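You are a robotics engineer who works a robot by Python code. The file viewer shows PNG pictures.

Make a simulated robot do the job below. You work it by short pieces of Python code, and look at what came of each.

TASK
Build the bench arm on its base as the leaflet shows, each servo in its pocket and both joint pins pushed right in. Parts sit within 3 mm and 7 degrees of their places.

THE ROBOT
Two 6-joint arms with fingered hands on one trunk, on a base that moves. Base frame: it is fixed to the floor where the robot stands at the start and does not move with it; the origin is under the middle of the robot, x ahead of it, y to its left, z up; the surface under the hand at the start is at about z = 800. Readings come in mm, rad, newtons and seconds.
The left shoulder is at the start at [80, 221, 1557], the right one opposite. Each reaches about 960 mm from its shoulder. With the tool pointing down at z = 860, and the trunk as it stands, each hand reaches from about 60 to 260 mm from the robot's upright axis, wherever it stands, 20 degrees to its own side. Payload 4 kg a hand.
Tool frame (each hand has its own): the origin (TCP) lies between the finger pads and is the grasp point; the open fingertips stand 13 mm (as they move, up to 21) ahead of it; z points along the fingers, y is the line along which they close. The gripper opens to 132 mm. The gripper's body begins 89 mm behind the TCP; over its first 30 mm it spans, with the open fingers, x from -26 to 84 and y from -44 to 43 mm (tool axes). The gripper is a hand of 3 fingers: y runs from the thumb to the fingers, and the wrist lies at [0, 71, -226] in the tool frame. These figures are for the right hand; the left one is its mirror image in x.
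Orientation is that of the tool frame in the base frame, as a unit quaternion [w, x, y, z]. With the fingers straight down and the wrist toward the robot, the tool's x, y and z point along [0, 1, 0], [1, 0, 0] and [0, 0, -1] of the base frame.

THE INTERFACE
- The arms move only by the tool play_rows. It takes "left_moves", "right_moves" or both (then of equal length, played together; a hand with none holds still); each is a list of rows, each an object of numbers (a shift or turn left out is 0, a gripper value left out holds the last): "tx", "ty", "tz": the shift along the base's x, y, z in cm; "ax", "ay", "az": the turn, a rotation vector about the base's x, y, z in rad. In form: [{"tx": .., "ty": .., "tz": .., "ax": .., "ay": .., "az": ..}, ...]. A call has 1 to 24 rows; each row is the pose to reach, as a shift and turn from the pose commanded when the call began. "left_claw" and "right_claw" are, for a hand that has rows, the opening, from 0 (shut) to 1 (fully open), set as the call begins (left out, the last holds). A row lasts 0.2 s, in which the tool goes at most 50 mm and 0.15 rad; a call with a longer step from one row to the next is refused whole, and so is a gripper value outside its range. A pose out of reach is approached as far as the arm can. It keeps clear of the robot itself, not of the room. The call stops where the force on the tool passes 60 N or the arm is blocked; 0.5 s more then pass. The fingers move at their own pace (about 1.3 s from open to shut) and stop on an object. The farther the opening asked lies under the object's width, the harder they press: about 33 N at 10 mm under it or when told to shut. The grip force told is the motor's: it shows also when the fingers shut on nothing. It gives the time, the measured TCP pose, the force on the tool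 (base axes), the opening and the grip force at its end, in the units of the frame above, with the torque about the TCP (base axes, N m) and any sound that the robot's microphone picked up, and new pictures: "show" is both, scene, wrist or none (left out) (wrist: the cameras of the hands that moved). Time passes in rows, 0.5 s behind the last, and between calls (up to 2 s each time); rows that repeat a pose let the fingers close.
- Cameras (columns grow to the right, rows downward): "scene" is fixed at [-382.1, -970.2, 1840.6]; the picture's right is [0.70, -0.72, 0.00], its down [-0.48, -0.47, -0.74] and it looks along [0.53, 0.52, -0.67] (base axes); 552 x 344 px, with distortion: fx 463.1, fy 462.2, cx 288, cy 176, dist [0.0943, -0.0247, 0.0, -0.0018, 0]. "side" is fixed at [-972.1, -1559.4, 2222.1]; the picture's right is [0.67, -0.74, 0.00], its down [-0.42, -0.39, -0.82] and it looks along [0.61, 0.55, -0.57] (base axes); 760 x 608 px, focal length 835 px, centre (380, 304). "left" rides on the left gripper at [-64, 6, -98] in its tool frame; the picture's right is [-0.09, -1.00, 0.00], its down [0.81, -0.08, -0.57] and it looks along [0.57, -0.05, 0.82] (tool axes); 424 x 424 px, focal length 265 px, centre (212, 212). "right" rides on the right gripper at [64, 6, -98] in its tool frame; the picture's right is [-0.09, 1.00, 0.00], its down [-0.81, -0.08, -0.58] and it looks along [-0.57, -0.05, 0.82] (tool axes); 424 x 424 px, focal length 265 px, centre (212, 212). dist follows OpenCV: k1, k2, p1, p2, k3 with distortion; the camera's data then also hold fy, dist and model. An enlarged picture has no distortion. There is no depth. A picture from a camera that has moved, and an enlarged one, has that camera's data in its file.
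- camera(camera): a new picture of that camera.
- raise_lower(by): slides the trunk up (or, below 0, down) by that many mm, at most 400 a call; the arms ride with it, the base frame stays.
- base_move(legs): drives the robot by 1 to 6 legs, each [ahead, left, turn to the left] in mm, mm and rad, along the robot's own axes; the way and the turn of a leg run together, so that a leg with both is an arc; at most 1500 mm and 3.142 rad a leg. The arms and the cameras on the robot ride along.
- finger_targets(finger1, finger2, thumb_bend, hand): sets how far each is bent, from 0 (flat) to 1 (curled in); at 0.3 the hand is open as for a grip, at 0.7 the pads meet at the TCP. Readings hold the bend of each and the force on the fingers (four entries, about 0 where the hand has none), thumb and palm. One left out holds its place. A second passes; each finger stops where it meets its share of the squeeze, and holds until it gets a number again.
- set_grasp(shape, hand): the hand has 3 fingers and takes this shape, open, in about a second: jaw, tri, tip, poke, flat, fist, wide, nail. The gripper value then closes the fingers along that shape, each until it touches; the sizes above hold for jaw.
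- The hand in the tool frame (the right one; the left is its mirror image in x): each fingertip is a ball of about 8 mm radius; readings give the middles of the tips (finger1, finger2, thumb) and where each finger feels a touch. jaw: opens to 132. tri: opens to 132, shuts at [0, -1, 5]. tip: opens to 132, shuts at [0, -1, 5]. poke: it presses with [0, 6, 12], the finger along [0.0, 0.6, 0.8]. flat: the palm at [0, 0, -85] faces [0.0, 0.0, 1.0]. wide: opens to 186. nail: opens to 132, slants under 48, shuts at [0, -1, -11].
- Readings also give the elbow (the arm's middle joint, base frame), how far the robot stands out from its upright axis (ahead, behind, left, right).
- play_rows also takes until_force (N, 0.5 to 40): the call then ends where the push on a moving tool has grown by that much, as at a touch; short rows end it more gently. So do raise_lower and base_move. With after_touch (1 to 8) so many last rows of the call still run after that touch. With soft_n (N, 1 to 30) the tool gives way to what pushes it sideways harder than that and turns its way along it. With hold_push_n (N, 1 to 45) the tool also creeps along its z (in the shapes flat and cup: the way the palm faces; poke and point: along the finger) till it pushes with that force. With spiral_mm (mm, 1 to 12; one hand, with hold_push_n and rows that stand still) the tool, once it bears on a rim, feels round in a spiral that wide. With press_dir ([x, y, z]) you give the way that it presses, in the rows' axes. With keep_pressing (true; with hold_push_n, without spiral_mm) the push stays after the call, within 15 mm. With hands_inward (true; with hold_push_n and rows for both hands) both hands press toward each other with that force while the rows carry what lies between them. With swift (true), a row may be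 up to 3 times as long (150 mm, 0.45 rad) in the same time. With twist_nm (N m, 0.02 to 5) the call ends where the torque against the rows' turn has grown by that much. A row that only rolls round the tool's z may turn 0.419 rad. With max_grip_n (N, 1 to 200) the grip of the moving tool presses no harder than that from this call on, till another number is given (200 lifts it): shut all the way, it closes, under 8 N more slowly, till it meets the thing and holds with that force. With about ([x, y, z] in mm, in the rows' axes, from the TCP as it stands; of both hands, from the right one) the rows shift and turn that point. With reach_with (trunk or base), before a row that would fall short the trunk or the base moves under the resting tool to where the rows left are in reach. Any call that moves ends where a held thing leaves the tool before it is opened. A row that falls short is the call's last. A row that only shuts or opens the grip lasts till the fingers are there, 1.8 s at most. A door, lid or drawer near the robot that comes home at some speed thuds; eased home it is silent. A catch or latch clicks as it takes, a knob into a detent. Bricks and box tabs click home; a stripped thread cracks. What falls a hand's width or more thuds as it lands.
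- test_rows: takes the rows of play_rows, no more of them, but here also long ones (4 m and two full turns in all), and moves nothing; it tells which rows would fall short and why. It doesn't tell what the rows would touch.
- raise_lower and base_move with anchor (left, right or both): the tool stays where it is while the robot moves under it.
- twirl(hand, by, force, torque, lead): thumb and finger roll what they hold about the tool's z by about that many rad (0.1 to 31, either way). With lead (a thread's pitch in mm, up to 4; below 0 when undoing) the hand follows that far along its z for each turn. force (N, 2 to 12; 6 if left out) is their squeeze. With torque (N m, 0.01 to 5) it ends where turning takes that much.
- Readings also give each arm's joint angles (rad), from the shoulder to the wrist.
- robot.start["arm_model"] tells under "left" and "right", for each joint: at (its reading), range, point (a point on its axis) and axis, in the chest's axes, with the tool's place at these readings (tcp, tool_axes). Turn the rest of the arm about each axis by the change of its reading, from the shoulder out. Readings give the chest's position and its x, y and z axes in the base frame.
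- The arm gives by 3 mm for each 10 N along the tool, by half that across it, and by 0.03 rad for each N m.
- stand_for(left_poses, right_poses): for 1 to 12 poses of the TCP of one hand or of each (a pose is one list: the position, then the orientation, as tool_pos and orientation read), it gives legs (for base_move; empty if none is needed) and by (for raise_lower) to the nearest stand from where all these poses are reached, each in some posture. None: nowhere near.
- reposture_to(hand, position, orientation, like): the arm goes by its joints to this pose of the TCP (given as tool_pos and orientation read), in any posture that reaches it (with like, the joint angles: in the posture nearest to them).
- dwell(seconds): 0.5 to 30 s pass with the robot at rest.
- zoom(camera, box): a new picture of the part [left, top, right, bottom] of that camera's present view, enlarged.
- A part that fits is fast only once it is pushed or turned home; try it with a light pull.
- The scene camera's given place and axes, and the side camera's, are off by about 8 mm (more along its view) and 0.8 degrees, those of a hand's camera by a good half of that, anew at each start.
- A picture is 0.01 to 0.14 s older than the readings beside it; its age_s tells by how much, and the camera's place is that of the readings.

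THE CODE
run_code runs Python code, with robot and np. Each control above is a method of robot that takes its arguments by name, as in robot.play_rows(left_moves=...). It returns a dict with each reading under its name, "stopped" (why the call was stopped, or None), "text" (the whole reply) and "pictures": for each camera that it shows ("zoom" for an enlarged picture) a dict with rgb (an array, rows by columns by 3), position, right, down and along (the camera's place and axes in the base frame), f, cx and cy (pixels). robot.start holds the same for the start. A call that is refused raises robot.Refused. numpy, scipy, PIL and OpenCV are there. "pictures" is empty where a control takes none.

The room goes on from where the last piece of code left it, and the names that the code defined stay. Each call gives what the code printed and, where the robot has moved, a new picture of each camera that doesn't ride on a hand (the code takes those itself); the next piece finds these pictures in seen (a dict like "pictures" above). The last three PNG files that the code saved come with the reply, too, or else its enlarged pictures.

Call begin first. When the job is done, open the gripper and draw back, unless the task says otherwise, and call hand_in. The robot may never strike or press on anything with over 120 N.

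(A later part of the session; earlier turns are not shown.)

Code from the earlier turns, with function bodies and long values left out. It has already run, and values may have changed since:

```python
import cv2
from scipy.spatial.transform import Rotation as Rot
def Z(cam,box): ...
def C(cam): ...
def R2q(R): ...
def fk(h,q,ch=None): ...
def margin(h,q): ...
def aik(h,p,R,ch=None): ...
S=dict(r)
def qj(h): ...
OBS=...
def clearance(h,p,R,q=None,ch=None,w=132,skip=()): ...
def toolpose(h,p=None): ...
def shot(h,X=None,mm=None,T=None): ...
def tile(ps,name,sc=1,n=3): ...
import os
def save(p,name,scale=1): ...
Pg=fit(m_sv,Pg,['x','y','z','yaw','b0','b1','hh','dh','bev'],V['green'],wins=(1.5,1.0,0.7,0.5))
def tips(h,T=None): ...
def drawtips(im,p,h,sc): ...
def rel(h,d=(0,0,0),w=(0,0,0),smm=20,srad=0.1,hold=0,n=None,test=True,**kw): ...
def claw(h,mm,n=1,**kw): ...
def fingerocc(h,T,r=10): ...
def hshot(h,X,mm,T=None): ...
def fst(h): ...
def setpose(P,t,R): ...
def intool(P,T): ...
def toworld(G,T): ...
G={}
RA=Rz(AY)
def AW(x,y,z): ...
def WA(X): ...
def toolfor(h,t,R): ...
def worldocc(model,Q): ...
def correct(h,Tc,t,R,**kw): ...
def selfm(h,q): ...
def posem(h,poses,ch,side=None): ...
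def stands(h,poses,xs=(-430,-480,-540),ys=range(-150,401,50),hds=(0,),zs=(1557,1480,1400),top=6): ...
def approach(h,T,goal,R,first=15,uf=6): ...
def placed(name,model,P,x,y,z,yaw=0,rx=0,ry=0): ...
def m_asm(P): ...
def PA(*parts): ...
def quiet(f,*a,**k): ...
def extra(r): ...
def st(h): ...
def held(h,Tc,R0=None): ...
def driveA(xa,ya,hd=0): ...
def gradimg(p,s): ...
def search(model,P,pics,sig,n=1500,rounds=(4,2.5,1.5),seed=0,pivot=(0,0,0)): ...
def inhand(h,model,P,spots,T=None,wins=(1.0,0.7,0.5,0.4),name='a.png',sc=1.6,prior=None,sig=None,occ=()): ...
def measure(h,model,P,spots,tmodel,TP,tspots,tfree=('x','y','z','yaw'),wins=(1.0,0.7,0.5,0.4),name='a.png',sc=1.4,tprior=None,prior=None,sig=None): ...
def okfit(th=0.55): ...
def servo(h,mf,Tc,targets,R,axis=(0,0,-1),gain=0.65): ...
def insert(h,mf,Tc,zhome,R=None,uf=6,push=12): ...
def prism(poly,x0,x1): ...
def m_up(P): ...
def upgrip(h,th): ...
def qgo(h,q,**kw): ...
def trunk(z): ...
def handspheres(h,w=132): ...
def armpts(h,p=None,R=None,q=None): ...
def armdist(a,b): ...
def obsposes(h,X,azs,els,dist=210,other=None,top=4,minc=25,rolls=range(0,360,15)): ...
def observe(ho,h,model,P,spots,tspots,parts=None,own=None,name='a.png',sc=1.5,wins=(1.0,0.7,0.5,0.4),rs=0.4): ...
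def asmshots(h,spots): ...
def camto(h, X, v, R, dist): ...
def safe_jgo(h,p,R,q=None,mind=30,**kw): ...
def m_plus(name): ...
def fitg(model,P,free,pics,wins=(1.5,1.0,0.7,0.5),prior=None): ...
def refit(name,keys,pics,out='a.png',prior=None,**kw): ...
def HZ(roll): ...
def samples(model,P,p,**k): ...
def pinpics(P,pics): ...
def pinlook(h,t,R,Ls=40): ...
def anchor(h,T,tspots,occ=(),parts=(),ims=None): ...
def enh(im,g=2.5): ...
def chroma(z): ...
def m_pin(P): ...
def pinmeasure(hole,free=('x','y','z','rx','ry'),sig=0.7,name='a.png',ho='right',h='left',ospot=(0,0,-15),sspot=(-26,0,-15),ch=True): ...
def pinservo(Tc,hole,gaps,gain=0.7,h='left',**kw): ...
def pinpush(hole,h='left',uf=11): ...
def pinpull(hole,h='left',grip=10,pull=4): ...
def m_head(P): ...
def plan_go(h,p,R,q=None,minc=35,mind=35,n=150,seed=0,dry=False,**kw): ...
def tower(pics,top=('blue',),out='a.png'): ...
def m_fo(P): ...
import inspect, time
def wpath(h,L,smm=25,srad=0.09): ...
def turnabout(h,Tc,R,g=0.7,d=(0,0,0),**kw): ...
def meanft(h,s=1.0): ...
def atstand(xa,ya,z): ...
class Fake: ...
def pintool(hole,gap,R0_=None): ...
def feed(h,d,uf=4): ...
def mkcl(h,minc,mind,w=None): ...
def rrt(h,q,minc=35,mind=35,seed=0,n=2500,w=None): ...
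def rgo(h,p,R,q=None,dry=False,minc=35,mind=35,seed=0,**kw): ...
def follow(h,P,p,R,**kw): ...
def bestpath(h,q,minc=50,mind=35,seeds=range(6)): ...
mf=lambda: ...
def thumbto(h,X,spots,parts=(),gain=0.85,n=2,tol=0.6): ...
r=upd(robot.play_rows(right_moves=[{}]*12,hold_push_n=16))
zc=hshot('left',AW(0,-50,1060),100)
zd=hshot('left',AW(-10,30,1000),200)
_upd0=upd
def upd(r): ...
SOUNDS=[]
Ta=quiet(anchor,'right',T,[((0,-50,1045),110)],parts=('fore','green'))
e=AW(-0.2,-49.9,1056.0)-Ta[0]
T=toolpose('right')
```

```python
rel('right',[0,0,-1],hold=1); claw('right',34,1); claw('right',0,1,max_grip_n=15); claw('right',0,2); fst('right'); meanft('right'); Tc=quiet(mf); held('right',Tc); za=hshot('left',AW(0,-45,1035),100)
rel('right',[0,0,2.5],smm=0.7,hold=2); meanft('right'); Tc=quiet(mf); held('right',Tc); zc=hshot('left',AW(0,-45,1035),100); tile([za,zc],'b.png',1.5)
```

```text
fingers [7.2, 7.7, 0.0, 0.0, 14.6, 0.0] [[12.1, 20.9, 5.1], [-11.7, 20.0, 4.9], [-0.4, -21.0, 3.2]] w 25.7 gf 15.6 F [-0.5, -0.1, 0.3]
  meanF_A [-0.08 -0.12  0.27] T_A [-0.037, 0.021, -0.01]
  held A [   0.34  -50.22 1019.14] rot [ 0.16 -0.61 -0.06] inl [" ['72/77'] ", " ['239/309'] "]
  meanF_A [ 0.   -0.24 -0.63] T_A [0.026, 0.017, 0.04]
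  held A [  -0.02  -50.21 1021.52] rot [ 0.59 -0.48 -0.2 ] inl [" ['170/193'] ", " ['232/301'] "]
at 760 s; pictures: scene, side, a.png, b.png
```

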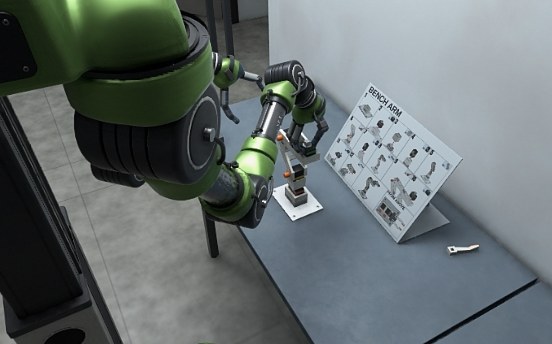

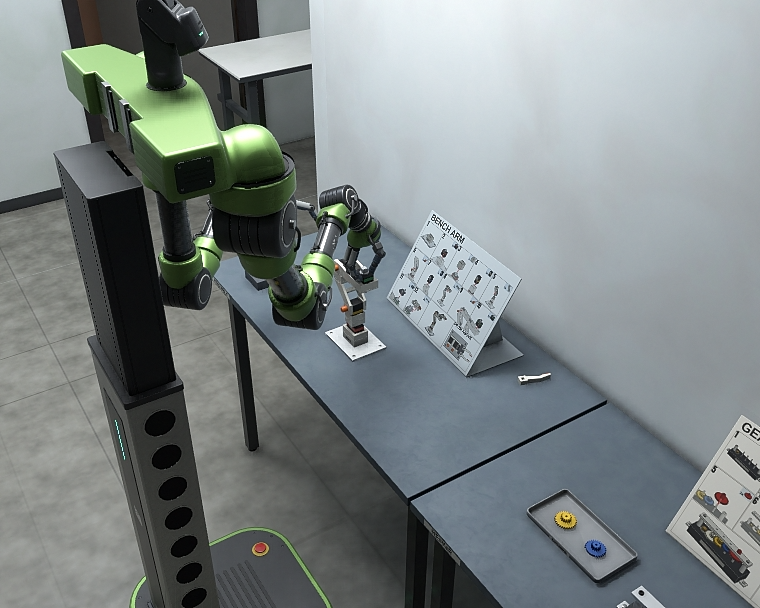

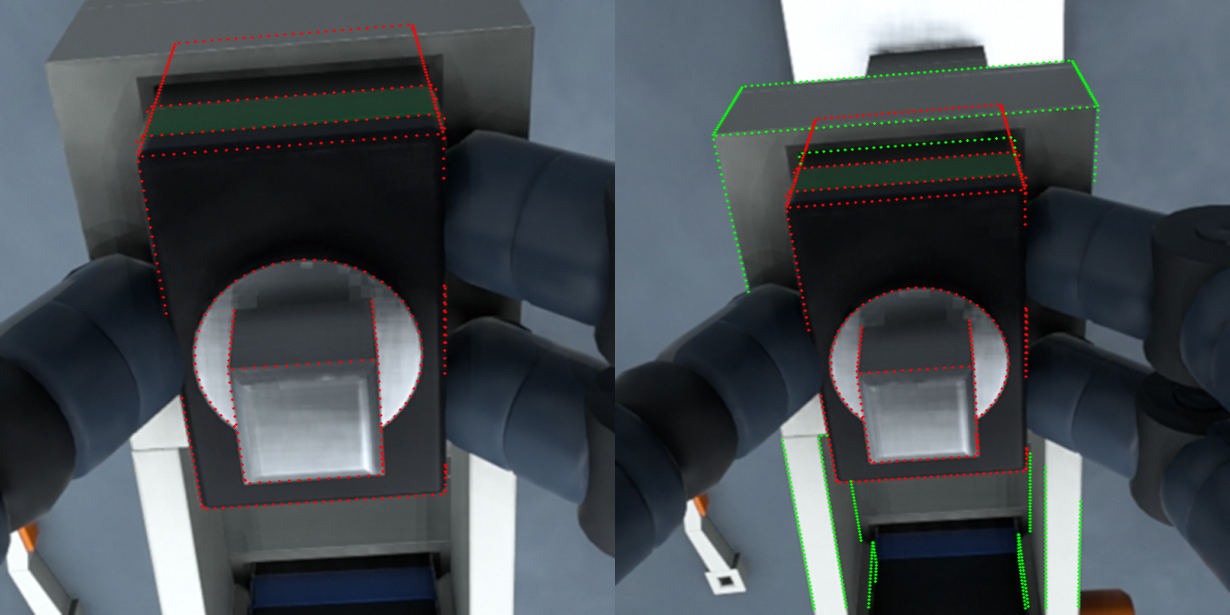

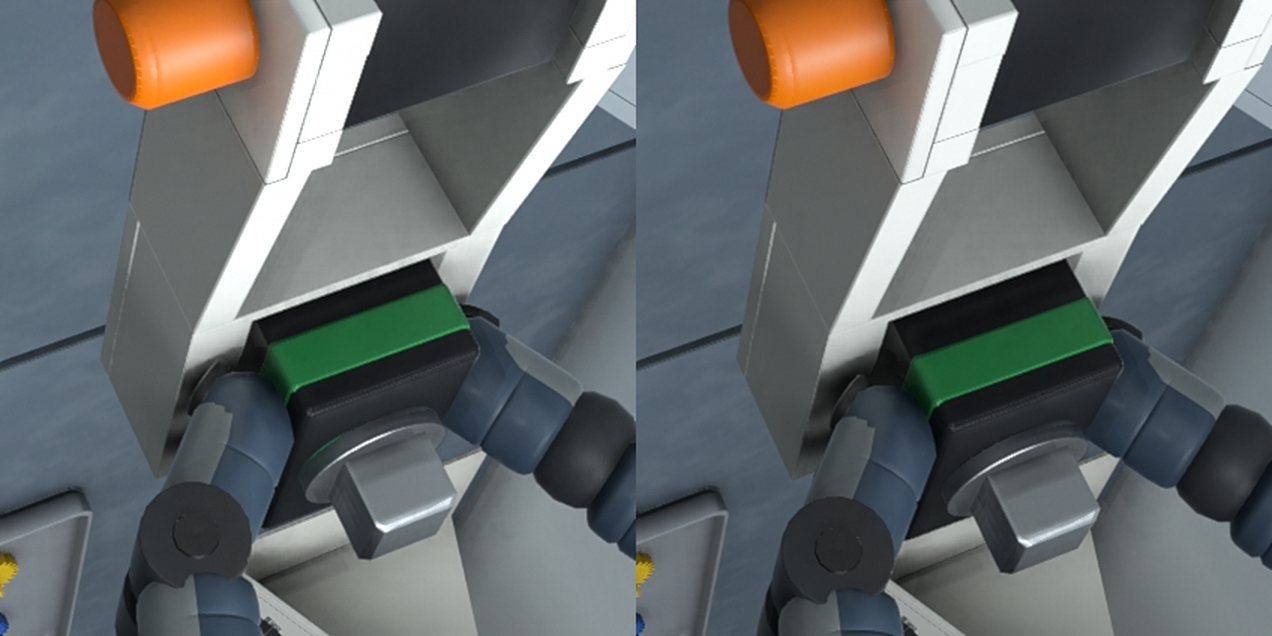

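```python
r=rel('right',[0,0,-5],smm=0.8,until_force=3); meanft('right'); claw('right',52,2); rel('right',[0,0,60],smm=12,hold=1)
def RH(az,thumb_up=True,el=0):
    z=np.array([np.cos(np.radians(az))*np.cos(np.radians(el)),np.sin(np.radians(az))*np.cos(np.radians(el)),-np.sin(np.radians(el))]); y=np.array([0,0,-1. if thumb_up else 1.]); y=y-z*(y@z); y/=np.linalg.norm(y); return RA@np.array([np.cross(y,z),y,z]).T
for h in('right','left'):
  for az in(-30,0,30,60,90,120):
    R=RH(az); p=AW(0,-50,1042.6)-R[:,2]*4; out=[]
    for q in aik(h,p,R)[:2]:
        m=min(margin(h,q),q[3]-0.45,selfm(h,q),abs(q[5])-0.2)
        if m>-0.1: out.append((round(float(m),2),q,int(min(clearance(h,p,R,q,w=80).values()))))
    print(h,az,out)
for az in(0,45,90):
    R=RH(az); p=AW(0,-50,1042.6)-R[:,2]*4; stands('right',[(p,R),(p-R[:,2]*60,R)],xs=(-450,-538),ys=range(-250,171,50),zs=(1530,1450,1380),top=5)
```

```text
>> stopped in row 7 (right hand): the force on the tool changed by as much as was asked; the commanded pose now lies on the row's line, as far along as the tool got
STOPPED stopped in row 7 (right hand): the force on the tool changed by as much as was asked; the commanded pose now lies on the row's line, as far along as the tool got
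  meanF_A [ 0.01 -0.58  2.27] T_A [-0.01, -0.003, -0.03]
right -30 []
right 0 [(-0.09, array([-1.04,  0.51,  0.  ,  0.36, -2.42, -1.69, -0.72]), 12), (-0.09, array([-1.04,  0.51,  0.  ,  0.36,  0.72,  1.69,  2.42]), 12)]
right 30 [(-0.05, array([-0.82,  0.15,  0.  ,  0.93, -2.91, -1.22, -0.27]), 12), (0.13, array([-0.82,  0.15,  0.  ,  0.93,  0.23,  1.22,  2.87]), 12)]
right 60 [(0.14, array([-0.51,  0.21,  0.  ,  0.86,  2.72, -1.31,  0.48]), 12), (0.35, array([-0.51,  0.21,  0.  ,  0.86, -0.42,  1.31, -2.66]), 12)]
right 90 []
right 120 []
left -30 [(0.29, array([ 0.25, -0.17,  0.  ,  1.3 ,  2.57, -1.35,  0.69]), -7), (0.55, array([ 0.25, -0.17,  0.  ,  1.3 , -0.57,  1.35, -2.45]), -7)]
left 0 [(-0.1, array([-0.21, -0.26,  0.  ,  1.37, -2.96, -1.18, -0.21]), 12), (0.07, array([-0.21, -0.26,  0.  ,  1.37,  0.18,  1.18,  2.93]), 12)]
left 30 [(0.47, array([-0.56, -0.07,  0.  ,  1.19, -2.4 , -1.53, -0.93]), 12), (0.47, array([-0.56, -0.07,  0.  ,  1.19,  0.74,  1.53,  2.21]), 12)]
left 60 [(0.01, array([-0.62,  0.32,  0.  ,  0.69, -2.16, -2.  , -1.18]), 12), (0.01, array([-0.62,  0.32,  0.  ,  0.69,  0.98,  2.  ,  1.96]), 12)]
left 90 []
left 120 []
right [(0.54, -450, -150, 0, 1380), (0.53, -450, -100, 0, 1380), (0.51, -450, -200, 0, 1380), (0.51, -538, -250, 0, 1380), (0.5, -450, -50, 0, 1380)] | now -0.09
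right [(0.56, -538, 150, 0, 1380), (0.53, -538, 100, 0, 1380), (0.49, -538, 100, 0, 1450), (0.48, -538, 50, 0, 1380), (0.43, -538, 150, 0, 1450)] | now -0.17
right [(0.56, -450, -200, 0, 1380), (0.54, -538, -200, 0, 1380), (0.53, -450, -250, 0, 1380), (0.53, -538, -250, 0, 1380), (0.51, -450, -150, 0, 1380)] | now -9.00
at 766 s; pictures: scene, side
```

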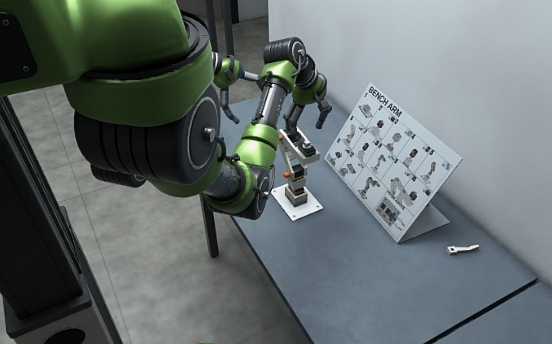

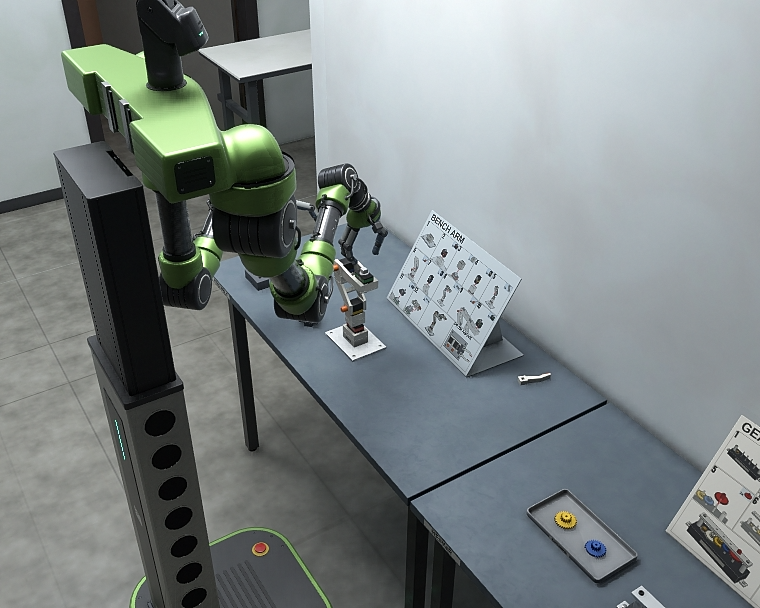

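```python
src_=inspect.getsource(mkcl).replace("(-qq[5]-0.25)*200,","((-qq[5]-0.25)*200 if not FLIP[0] else 99),"); exec(src_); FLIP=[False]
RGP=RH(65); pG=AW(-0.2,-49.9,1042.6)-RGP[:,2]*4; preG=pG-RGP[:,2]*85
for p in(pG,preG): print([ (q,round(margin('right',q),2)) for q in aik('right',p,RGP)[:2]],clearance('right',p,RGP,None,w=80))
qpre=[q for q in aik('right',preG,RGP)[:2] if q[5]>0][0]
FLIP[0]=True; P=bestpath('right',qpre,minc=45); FLIP[0]=False
```

```text
[(array([-0.47,  0.25,  0.  ,  0.8 ,  2.64, -1.38,  0.58]), np.float64(0.22)), (array([-0.47,  0.25,  0.  ,  0.8 , -0.5 ,  1.38, -2.56]), np.float64(0.44))] {'table': 113.59999999999991, 'leaf': 230.37531962406487, 'asm': 12.625765785849197, 'pins': 447.2628401035847, 'wall': 358.5819080509453, 'palm': 217.43255650073135, 'fing2': 362.80731458066373}
[(array([-0.32,  0.04,  0.  ,  1.07,  2.54, -1.39,  0.73]), np.float64(0.33)), (array([-0.32,  0.04,  0.  ,  1.07, -0.61,  1.39, -2.41]), np.float64(0.59))] {'table': 113.59999999999991, 'leaf': 257.67825981238894, 'asm': 43.959947419340224, 'pins': 515.4629211256035, 'wall': 395.1057409329069, 'palm': 268.97150420607073, 'fing2': 368.20411064388423}
  via [-0.76  0.57  0.    1.52 -0.53 -1.15 -2.42] [  83.  -17. 1188.]
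  via [-0.26  0.1   0.    1.1  -0.56  1.06 -2.39] [  58. -165. 1035.]
  via [-0.32  0.04  0.    1.07 -0.61  1.39 -2.41] [ -38. -131. 1044.]
at 766 s; pictures: none, as the robot has not moved
```

```python
FLIP[0]=True; cl=mkcl('right',0,0); FLIP[0]=False
cl2=lambda q:min(clearance('right',*fk('right',q)[:2],q,w=60).values())
res=[]
for q0 in(-0.3,0,0.2,0.4):
  for q1 in(-0.3,-0.1,0.1):
    for q3 in(1.3,1.6,1.9):
        c=min(cl2(np.array([q0,q1,0,q3,-0.55,q5,-2.42])) for q5 in(-0.5,-0.25,0,0.25,0.5)); q=np.array([q0,q1,0,q3,-0.55,0,-2.42])
        res.append((round(c),round(cl(q)),q0,q1,q3,WA(fk('right',q)[0]).round(0).tolist()))
res.sort(reverse=True); print(*res[:14],sep='\n')
```

```text
(247, -50, 0.4, 0.1, 1.9, [131.0, -680.0, 1279.0])
(227, -50, 0.4, -0.1, 1.9, [74.0, -655.0, 1158.0])
(227, -50, 0.2, -0.1, 1.9, [106.0, -545.0, 1157.0])
(227, -50, 0, -0.1, 1.9, [115.0, -430.0, 1157.0])
(209, -50, 0.2, 0.1, 1.9, [167.0, -558.0, 1279.0])
(194, -50, 0, 0.1, 1.9, [178.0, -431.0, 1279.0])
(194, -50, -0.3, 0.1, 1.9, [146.0, -242.0, 1279.0])
(184, -50, 0.4, 0.1, 1.6, [140.0, -684.0, 1108.0])
(184, -50, 0.2, 0.1, 1.6, [177.0, -560.0, 1108.0])
(184, -50, -0.3, -0.1, 1.9, [87.0, -261.0, 1157.0])
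(152, -50, 0, 0.1, 1.6, [188.0, -431.0, 1108.0])
(136, -50, 0.4, -0.3, 1.9, [-5.0, -621.0, 1051.0])
(135, -50, 0.2, -0.3, 1.9, [22.0, -527.0, 1050.0])
(135, -50, 0, -0.3, 1.9, [30.0, -429.0, 1050.0])
at 766 s; pictures: none, as the robot has not moved
```

```python
src_=src_.replace("((-qq[5]-0.25)*200 if not FLIP[0] else 99),","(qq[5]*np.sign(qj(h)[5])-0.25)*200,"); exec(src_)
def fkp(h,q): p,R,_=fk(h,np.array(q,float)); return p+[3,0,-1.5],R
def qpath(h,q,minc=45,**kw):
    q=np.array(q,float); P=bestpath(h,q,minc=minc); p,R=fkp(h,q); return follow(h,P,p,R,**kw)
def flip(h,qb):
    qb=np.array(qb,float); p,R=fkp(h,qb); r=upd(robot.reposture_to(hand=h,position=[float(v) for v in p],orientation=[float(v) for v in R2q(R)],like=[float(v) for v in qb])); extra(r); st(h)
qpath('right',[0,-0.1,0,1.9,-0.55,-0.45,-2.42]); st('right')
flip('right',[0,-0.1,0,1.9,-0.55,0.45,-2.42])
assert qj('right')[5]>0.3 and abs(qj('right')[4]+0.55)<0.3
claw('right',85)
P=bestpath('right',qpre,minc=45); follow('right',P,preG,RGP); st('right')
T=toolpose('right'); ims=[]; Ta=anchor('right',T,[((0,-50,1042),100)],parts=('fore','green'),ims=ims); print(WA(Ta[0]),WA(T[0]))
tile(ims+[shot('right'),shot('left')],'a.png',1.3)
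```

```text
via [-0.64  0.48  0.    1.61 -0.61 -1.26 -2.54] [ 100. -140. 1162.]
  via [ 0.   -0.1   0.    1.9  -0.55 -0.45 -2.42] [  82. -476. 1072.]
path n 5 margin 0.46 jump 0.07 qend [-0.64  0.49  0.    1.59 -0.61 -1.24 -2.54] {'table': 305, 'leaf': 204, 'asm': 36, 'pins': 514, 'wall': 248, 'palm': 320, 'fing2': 442}
path n 10 margin 0.48 jump 0.09 qend [-0.   -0.09  0.    1.89 -0.57 -0.44 -2.4 ] {'table': 234, 'leaf': 143, 'asm': 122, 'pins': 625, 'wall': 220, 'palm': 410, 'fing2': 287}
right pos [ 320.3 -734.5 1070.1] A [  86.32 -476.82 1070.1 ] yaw 140.8 z [0.634, -0.218, -0.742] F_A [-0.16 -0.56 -0.1 ] T [-0.03, 0.0, 0.01] w 52.9 gf 0.1 q [-0.   -0.1   0.    1.89 -0.57 -0.44 -2.4 ]
right pos [ 364.7 -644.4 1240.5] A [ 106.14 -378.35 1240.5 ] yaw 157.4 z [0.994, 0.042, -0.099] F_A [0.58 0.15 0.7 ] T [0.01, -0.01, 0.01] w 53.0 gf 0.0 q [-0.   -0.11  0.    1.91 -0.54  0.45 -2.44]
  via [-0.32  0.04  0.    1.07 -0.61  1.39 -2.41] [ -39. -134. 1043.]
path n 10 margin 0.55 jump 0.10 qend [-0.33  0.04  0.    1.07 -0.6   1.39 -2.41] {'table': 113, 'leaf': 203, 'asm': 44, 'pins': 514, 'wall': 272, 'palm': 268, 'fing2': 349}
right pos [ 286.8 -367.  1044.6] A [ -40.25 -130.18 1044.6 ] yaw -154.8 z [0.637, 0.771, -0.002] F_A [-0.18  0.68  0.3 ] T [0.02, 0.01, 0.01] w 83.9 gf 0.1 q [-0.33  0.02  0.    1.1  -0.61  1.37 -2.4 ]
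x=-0.72±0.04 y=1.24±0.37 z=-0.89±0.04 yaw=-0.11±0.06 | inl ['250/416'] | nuis max 0.0
[ -38.84 -130.76 1044.9 ] [ -39.82 -129.45 1044.  ]
at 777 s; pictures: scene, side, a.png
```

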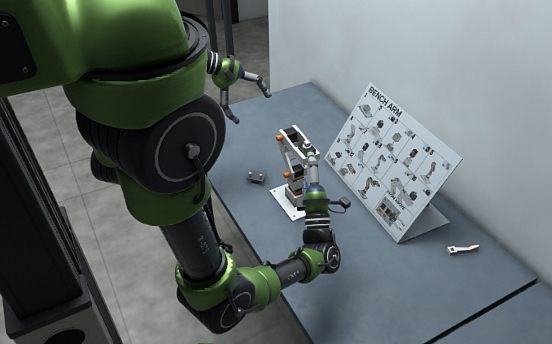

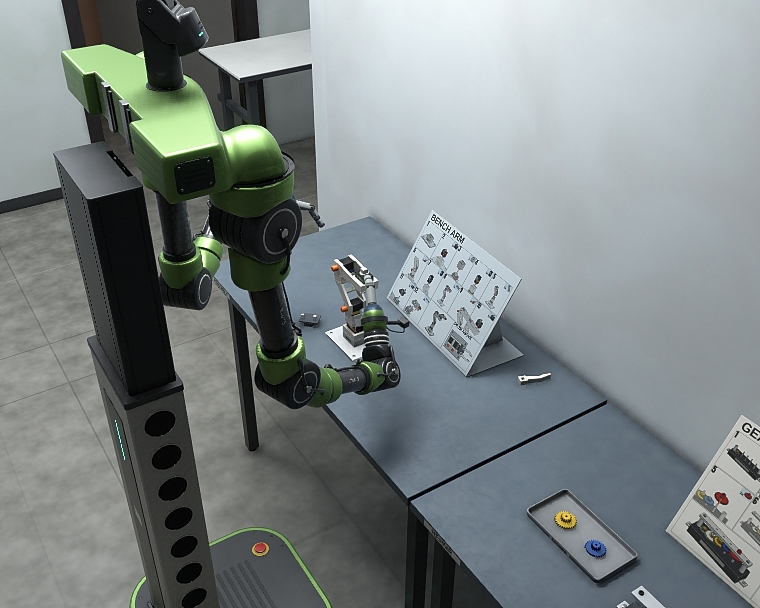

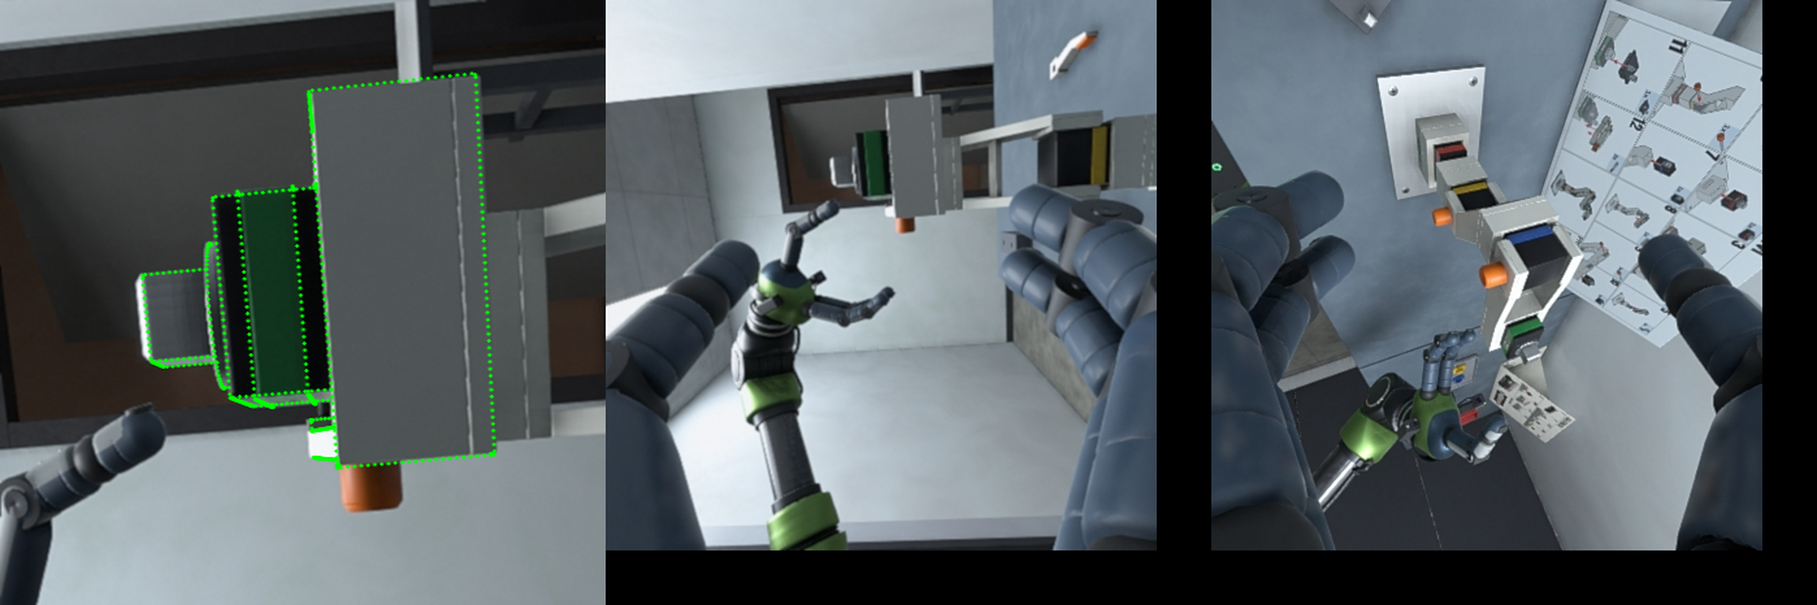

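```python
goal=AW(-0.2,-49.9,1042.8)-RGP[:,2]*3.8
d=goal-Ta[0]; a=RGP[:,2]; rel('right',d-a*55,Rot.from_matrix(RGP@Ta[1].T).as_rotvec(),smm=12); rel('right',a*55,smm=5,until_force=3,hold=2); st('right')
claw('right',66,2)
T=toolpose('right'); ims=[]; Ta=anchor('right',T,[((0,-50,1042),90)],parts=('fore','green'),ims=ims); print(WA(Ta[0]),WA(tips('right',Ta)))
tile(ims+[shot('right'),hshot('left',AW(0,-50,1045),120)],'a.png',1.3)
```

```text
right pos [ 344.4 -300.7 1041. ] A [  -1.57  -51.34 1041.  ] yaw -155.0 z [0.644, 0.765, -0.002] F_A [ 0.05 -0.19 -0.7 ] T [-0.03, -0.01, -0.01] w 83.9 gf 0.0 q [-0.49  0.24  0.    0.81 -0.5   1.36 -2.57]
x=-0.33±0.05 y=0.58±0.21 z=-0.91±0.04 yaw=0.12±0.05 | inl ['201/322'] | nuis max 0.0
[  -1.16  -51.52 1042.05] [[  12.64  -52.46 1002.03]
 [  -9.95  -41.51 1001.46]
 [   0.93  -48.38 1083.75]]
at 782 s; pictures: scene, side, a.png
```

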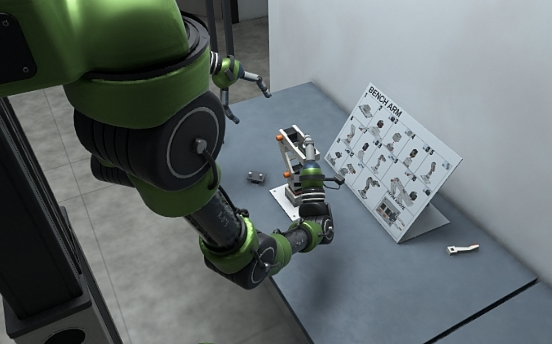

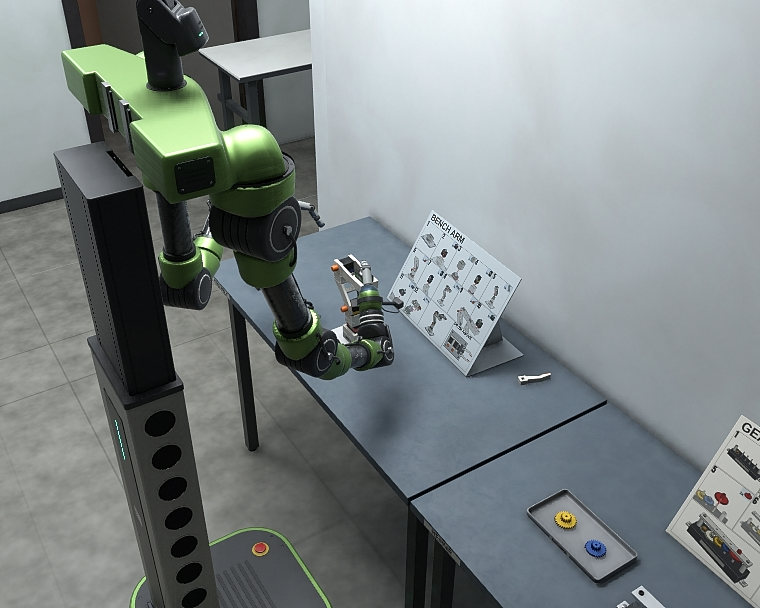

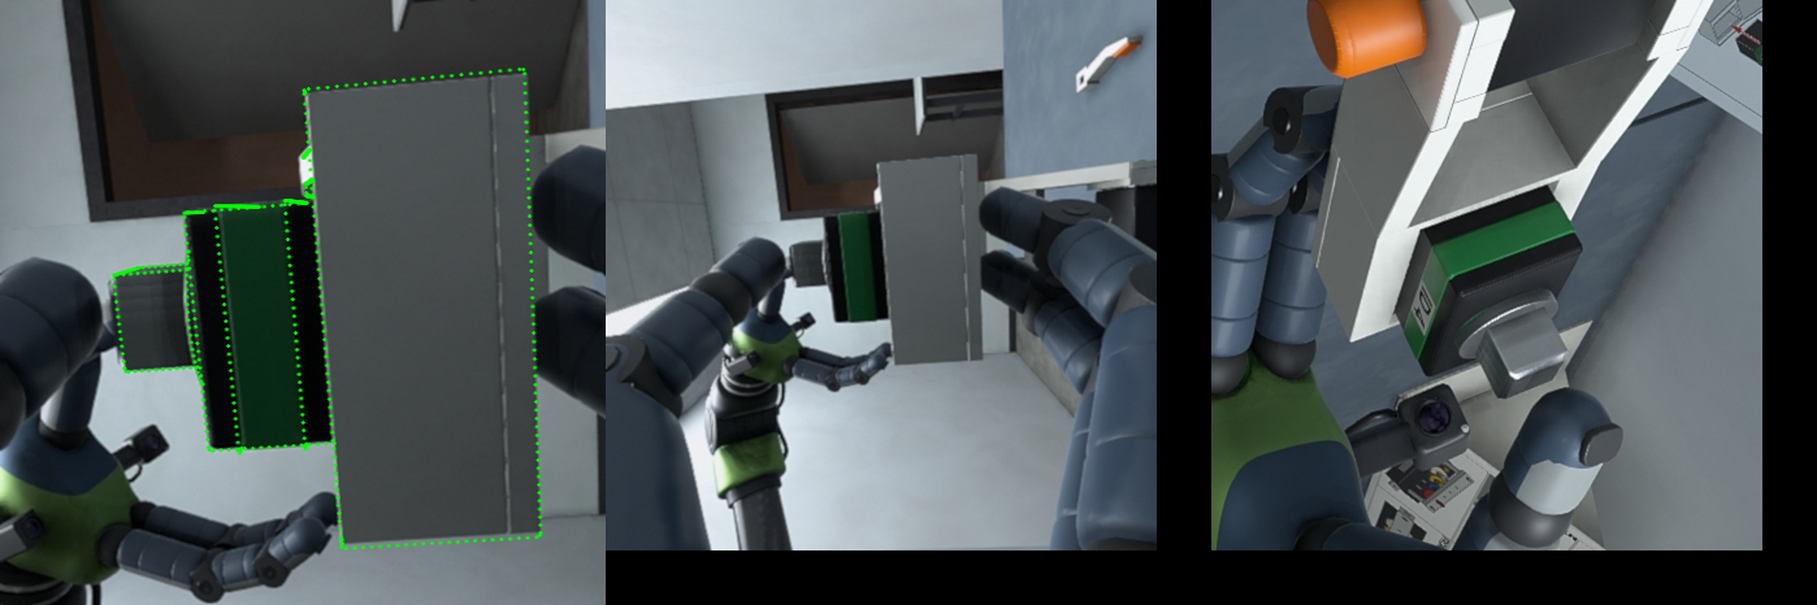

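```python
rel('right',RA@[-0.8,-1.0,0],hold=2)
for g in(6,14,22,33):
    claw('right',0,1,max_grip_n=g); claw('right',0,4); fst('right'); meanft('right',0.6)
print(SOUNDS)
T=toolpose('right'); tile([hshot('right',AW(0,-50,1042),90),hshot('left',AW(0,-50,1045),120)],'a.png',1.5)
```

```text
fingers [3.1, 2.9, 0.0, 0.0, 6.4, 0.1] [[11.9, 33.0, 4.8], [-12.4, 33.7, 4.5], [0.7, -35.4, 4.2]] w 51.2 gf 5.9 F [-1.0, 0.3, 0.4]
  meanF_A [0.3  0.12 0.63] T_A [-0.022, 0.005, 0.01]
  fingers [7.0, 6.3, 0.0, 0.0, 13.9, 0.1] [[11.9, 33.0, 4.8], [-12.4, 33.7, 4.5], [0.5, -33.9, 4.2]] w 50.0 gf 13.9 F [0.1, 0.2, -0.1]
  meanF_A [0.11 0.16 0.57] T_A [0.008, -0.029, -0.01]
  fingers [10.8, 10.2, 0.0, 0.1, 22.1, 0.0] [[11.9, 33.0, 4.8], [-12.4, 33.7, 4.5], [0.1, -33.2, 4.8]] w 49.9 gf 21.7 F [0.6, -0.7, 0.6]
  meanF_A [ 0.07 -0.42  0.76] T_A [0.022, -0.005, 0.0]
  fingers [16.1, 15.4, 0.0, 0.1, 33.2, 0.0] [[11.9, 33.0, 4.8], [-12.1, 31.3, 4.9], [0.4, -32.7, 3.4]] w 49.1 gf 32.9 F [0.1, -0.6, 1.0]
  meanF_A [ 0.35 -0.12  1.59] T_A [0.012, 0.034, -0.05]
[]
at 800 s; pictures: scene, side, a.png
```

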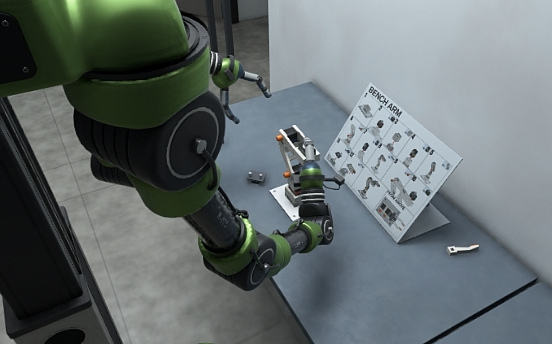

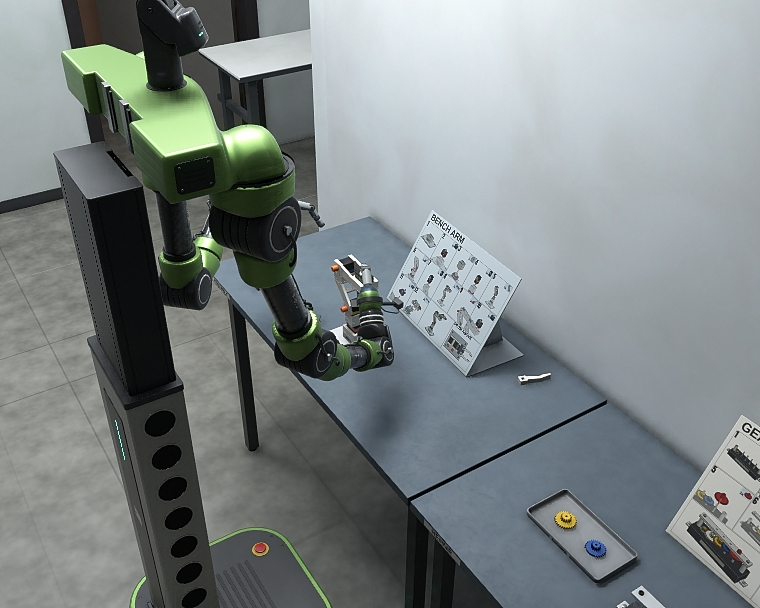

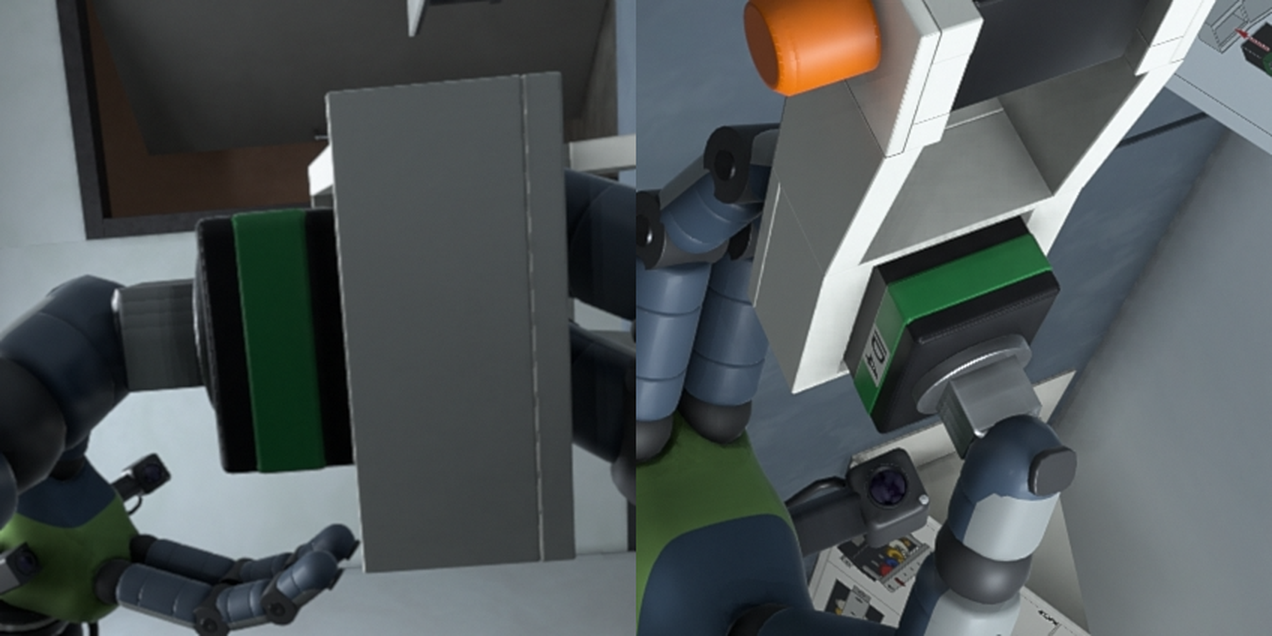

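```python
claw('right',85,2); rel('right',-RGP[:,2]*90,smm=12,hold=1); st('right')
print(os.listdir('.')[-10:], [f for f in os.listdir('.') if not f[0].isdigit()])
Xl=AW(270,-95,930)
for h in('left','right'):
    ob=obsposes(h,Xl,azs=(-25,-10,0,15,30),els=(20,30,40),dist=380,top=4,minc=50)
```

```text
right pos [ 284.9 -373.2 1039.9] A [ -40.5  -136.66 1039.9 ] yaw 159.9 z [0.644, 0.765, -0.0] F_A [-0.37  0.63  0.  ] T [0.01, -0.04, -0.01] w 84.0 gf 0.2 q [-0.32  0.02  0.    1.1  -0.61  1.38 -2.41]
['.link', '.new', 'a.png', '.mark', 'c.png', '.shown', 'printed.txt', 'pics', 't1.png', 'b.png'] ['now.json', '.link', '.new', 'a.png', '.mark', 'c.png', '.shown', 'printed.txt', 'pics', 't1.png', 'b.png']
az 15 el 40 roll 240 m 0.35 cl 93 arm 61 [-0.63  0.43  0.    1.29  1.72  1.66  1.32] [  73.46 -144.34 1097.51]
az -10 el 40 roll 180 m 0.31 cl 53 arm 61 [-0.26  0.29  0.    1.77  2.37  1.7   1.37] [  69.37  -59.35 1096.12]
az 15 el 40 roll 240 m 0.35 cl 93 arm 61 [-0.63  0.43  0.    1.29 -1.43 -1.66 -1.82] [  73.46 -144.34 1097.51]
az 15 el 40 roll 225 m 0.22 cl 104 arm 62 [-0.59  0.47  0.    1.31  1.84  1.79  1.45] [  73.14 -145.05 1096.92]
az 30 el 30 roll 300 m 0.46 cl 91 arm 227 [-0.67  0.02  0.    1.47 -2.15 -0.61 -1.46] [  74.79 -212.02 1061.61]
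az 30 el 40 roll 330 m 0.56 cl 107 arm 221 [-0.69  0.15  0.    1.59 -1.37 -0.71 -2.15] [  97.02 -199.1  1098.4 ]
az 30 el 30 roll 315 m 0.58 cl 95 arm 217 [-0.7   0.05  0.    1.51 -1.8  -0.73 -1.62] [  74.33 -212.19 1060.77]
az 30 el 30 roll 330 m 0.73 cl 95 arm 213 [-0.71  0.1   0.    1.55 -1.52 -0.88 -1.69] [  73.77 -212.14 1059.97]
at 805 s; pictures: scene, side
```

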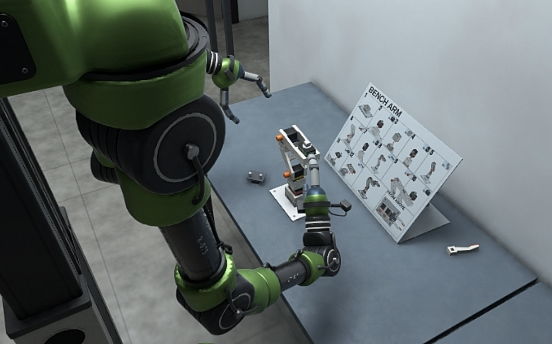

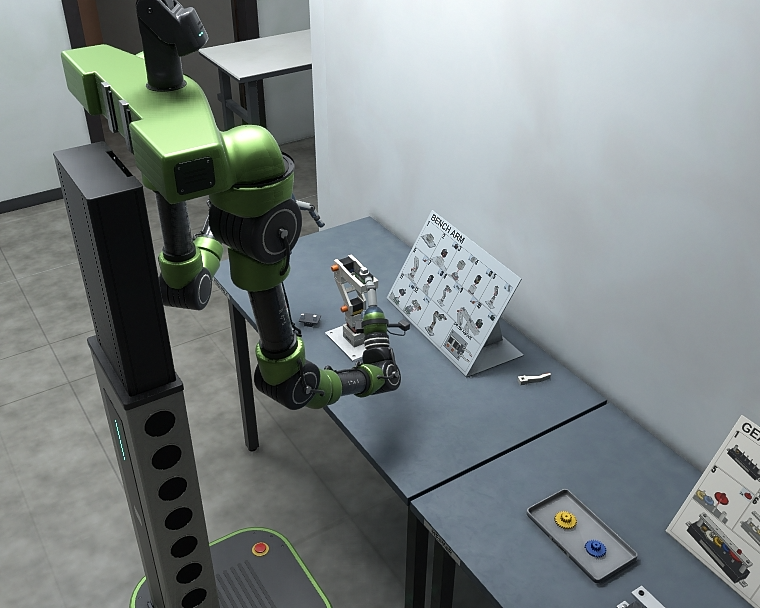

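```python
qpath('right',[0,-0.1,0,1.9,-0.55,0.45,-2.42]); flip('right',[0,-0.1,0,1.9,-0.55,-0.45,-2.42]); claw('right',132)
o=[t for t in ob if t[1]==30 and t[2]==40 and t[3]==330][0]
P=bestpath('right',o[7],minc=45); follow('right',P,o[8],o[9])
pl=shot('right'); save(pl,'a.png',2.2); print(WA(OBS['leaf'][[0,21,330,351]]))
```

```text
via [ 0.   -0.1   0.    1.9  -0.55  0.45 -2.42] [ 103. -379. 1244.]
path n 10 margin 0.56 jump 0.10 qend [-0.   -0.09  0.    1.89 -0.53  0.46 -2.44] {'table': 131, 'leaf': 205, 'asm': 58, 'pins': 542, 'wall': 273, 'palm': 297, 'fing2': 349}
right pos [ 318.4 -734.9 1072.2] A [  84.58 -477.7  1072.2 ] yaw 141.1 z [0.632, -0.216, -0.744] F_A [ 0.41  0.42 -0.3 ] T [-0.01, 0.02, 0.01] w 84.0 gf 0.1 q [ 0.   -0.1   0.    1.91 -0.55 -0.45 -2.42]
  via [-0.69  0.15  0.    1.59 -1.37 -0.71 -2.15] [  98. -199. 1099.]
path n 8 margin 0.64 jump 0.14 qend [-0.69  0.15  0.    1.59 -1.37 -0.71 -2.15] {'table': 203, 'leaf': 144, 'asm': 107, 'pins': 590, 'wall': 220, 'palm': 381, 'fing2': 282}
[[ 188.47  123.92  800.  ]
 [ 163.05 -306.98  800.  ]
 [ 338.02  113.92 1062.  ]
 [ 312.61 -316.99 1062.  ]]
at 814 s; pictures: scene, side, a.png
```

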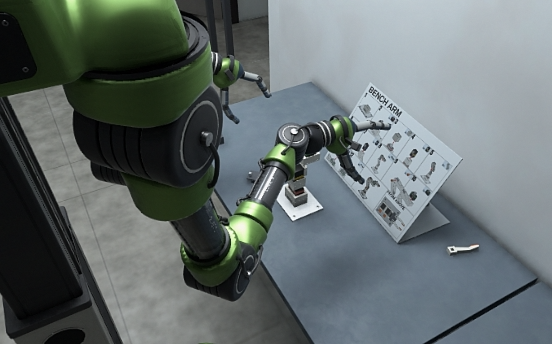

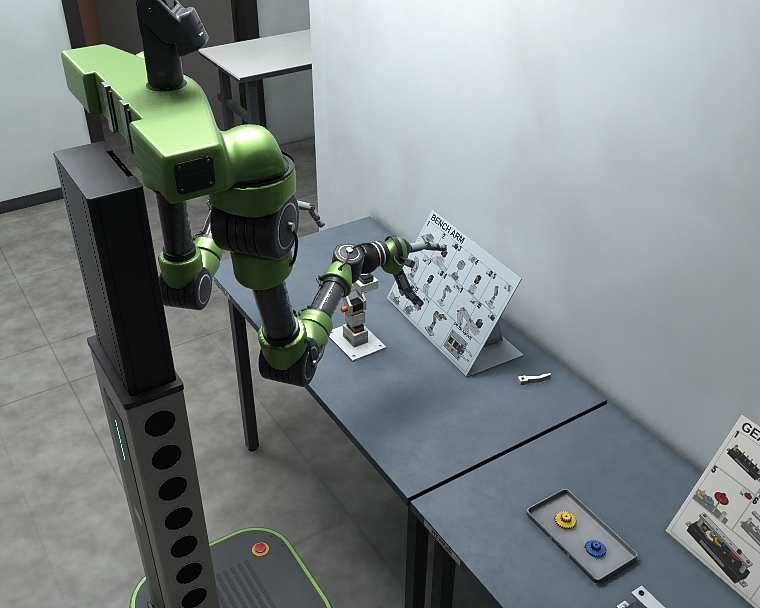

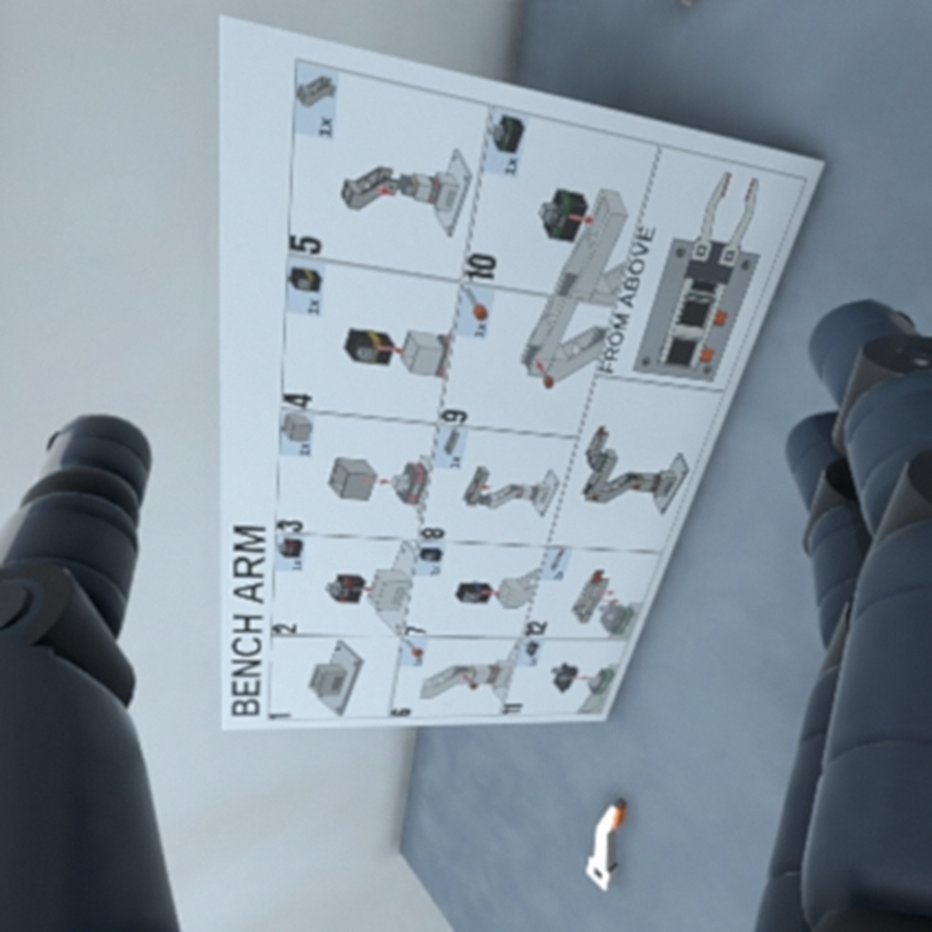

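```python
cs=np.array([[222,729],[220,15],[825,160],[606,720]])/2.2   # TL,TR,BR,BL
Wd,Hd=2150,1520; Hm=cv2.getPerspectiveTransform(np.float32([[0,0],[Wd,0],[Wd,Hd],[0,Hd]]),np.float32(cs))
acc=np.zeros((Hd,Wd,3)); cnt=np.zeros((Hd,Wd,1))
for l in range(95,380,62):
    for t in range(0,335,62):
        box=[l,t,l+71,t+71]
        m=np.zeros((424,424),np.uint8); cv2.fillConvexPoly(m,np.int32(cs),1)
        if m[t:t+71,l:l+71].sum()==0: continue
        z=Z('right',box)
        K0=np.array([[pl['f'],0,pl['cx']],[0,pl['f'],pl['cy']],[0,0,1]]); K1=np.array([[z['f'],0,z['cx']],[0,z['f'],z['cy']],[0,0,1]])
        p0=C('right') if 'p0' not in globals() or l==95 and t==0 else p0
        R0c=np.array([p0['right'],p0['down'],p0['along']]); R1c=np.array([z['right'],z['down'],z['along']]); K0=np.array([[p0['f'],0,p0['cx']],[0,p0['f'],p0['cy']],[0,0,1]])
        M=K1@R1c@R0c.T@np.linalg.inv(K0)@Hm
        wgt=np.outer(np.hanning(424),np.hanning(424))**0.5+1e-4
        im=cv2.warpPerspective(np.float32(z['rgb'])*wgt[...,None].astype(np.float32),M,(Wd,Hd),flags=cv2.INTER_LINEAR|cv2.WARP_INVERSE_MAP); w_=cv2.warpPerspective(np.float32(wgt),M,(Wd,Hd),flags=cv2.INTER_LINEAR|cv2.WARP_INVERSE_MAP)
        acc+=im; cnt+=w_[...,None]
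LEAF=np.clip(acc/np.maximum(cnt,1e-6)*1.15,0,255); save(LEAF,'a.png'); save(LEAF[1000:,:1100],'b.png',1.7); save(LEAF[580:,1200:],'c.png',1.6)
```

```text
at 814 s; pictures: a.png, b.png, c.png
```

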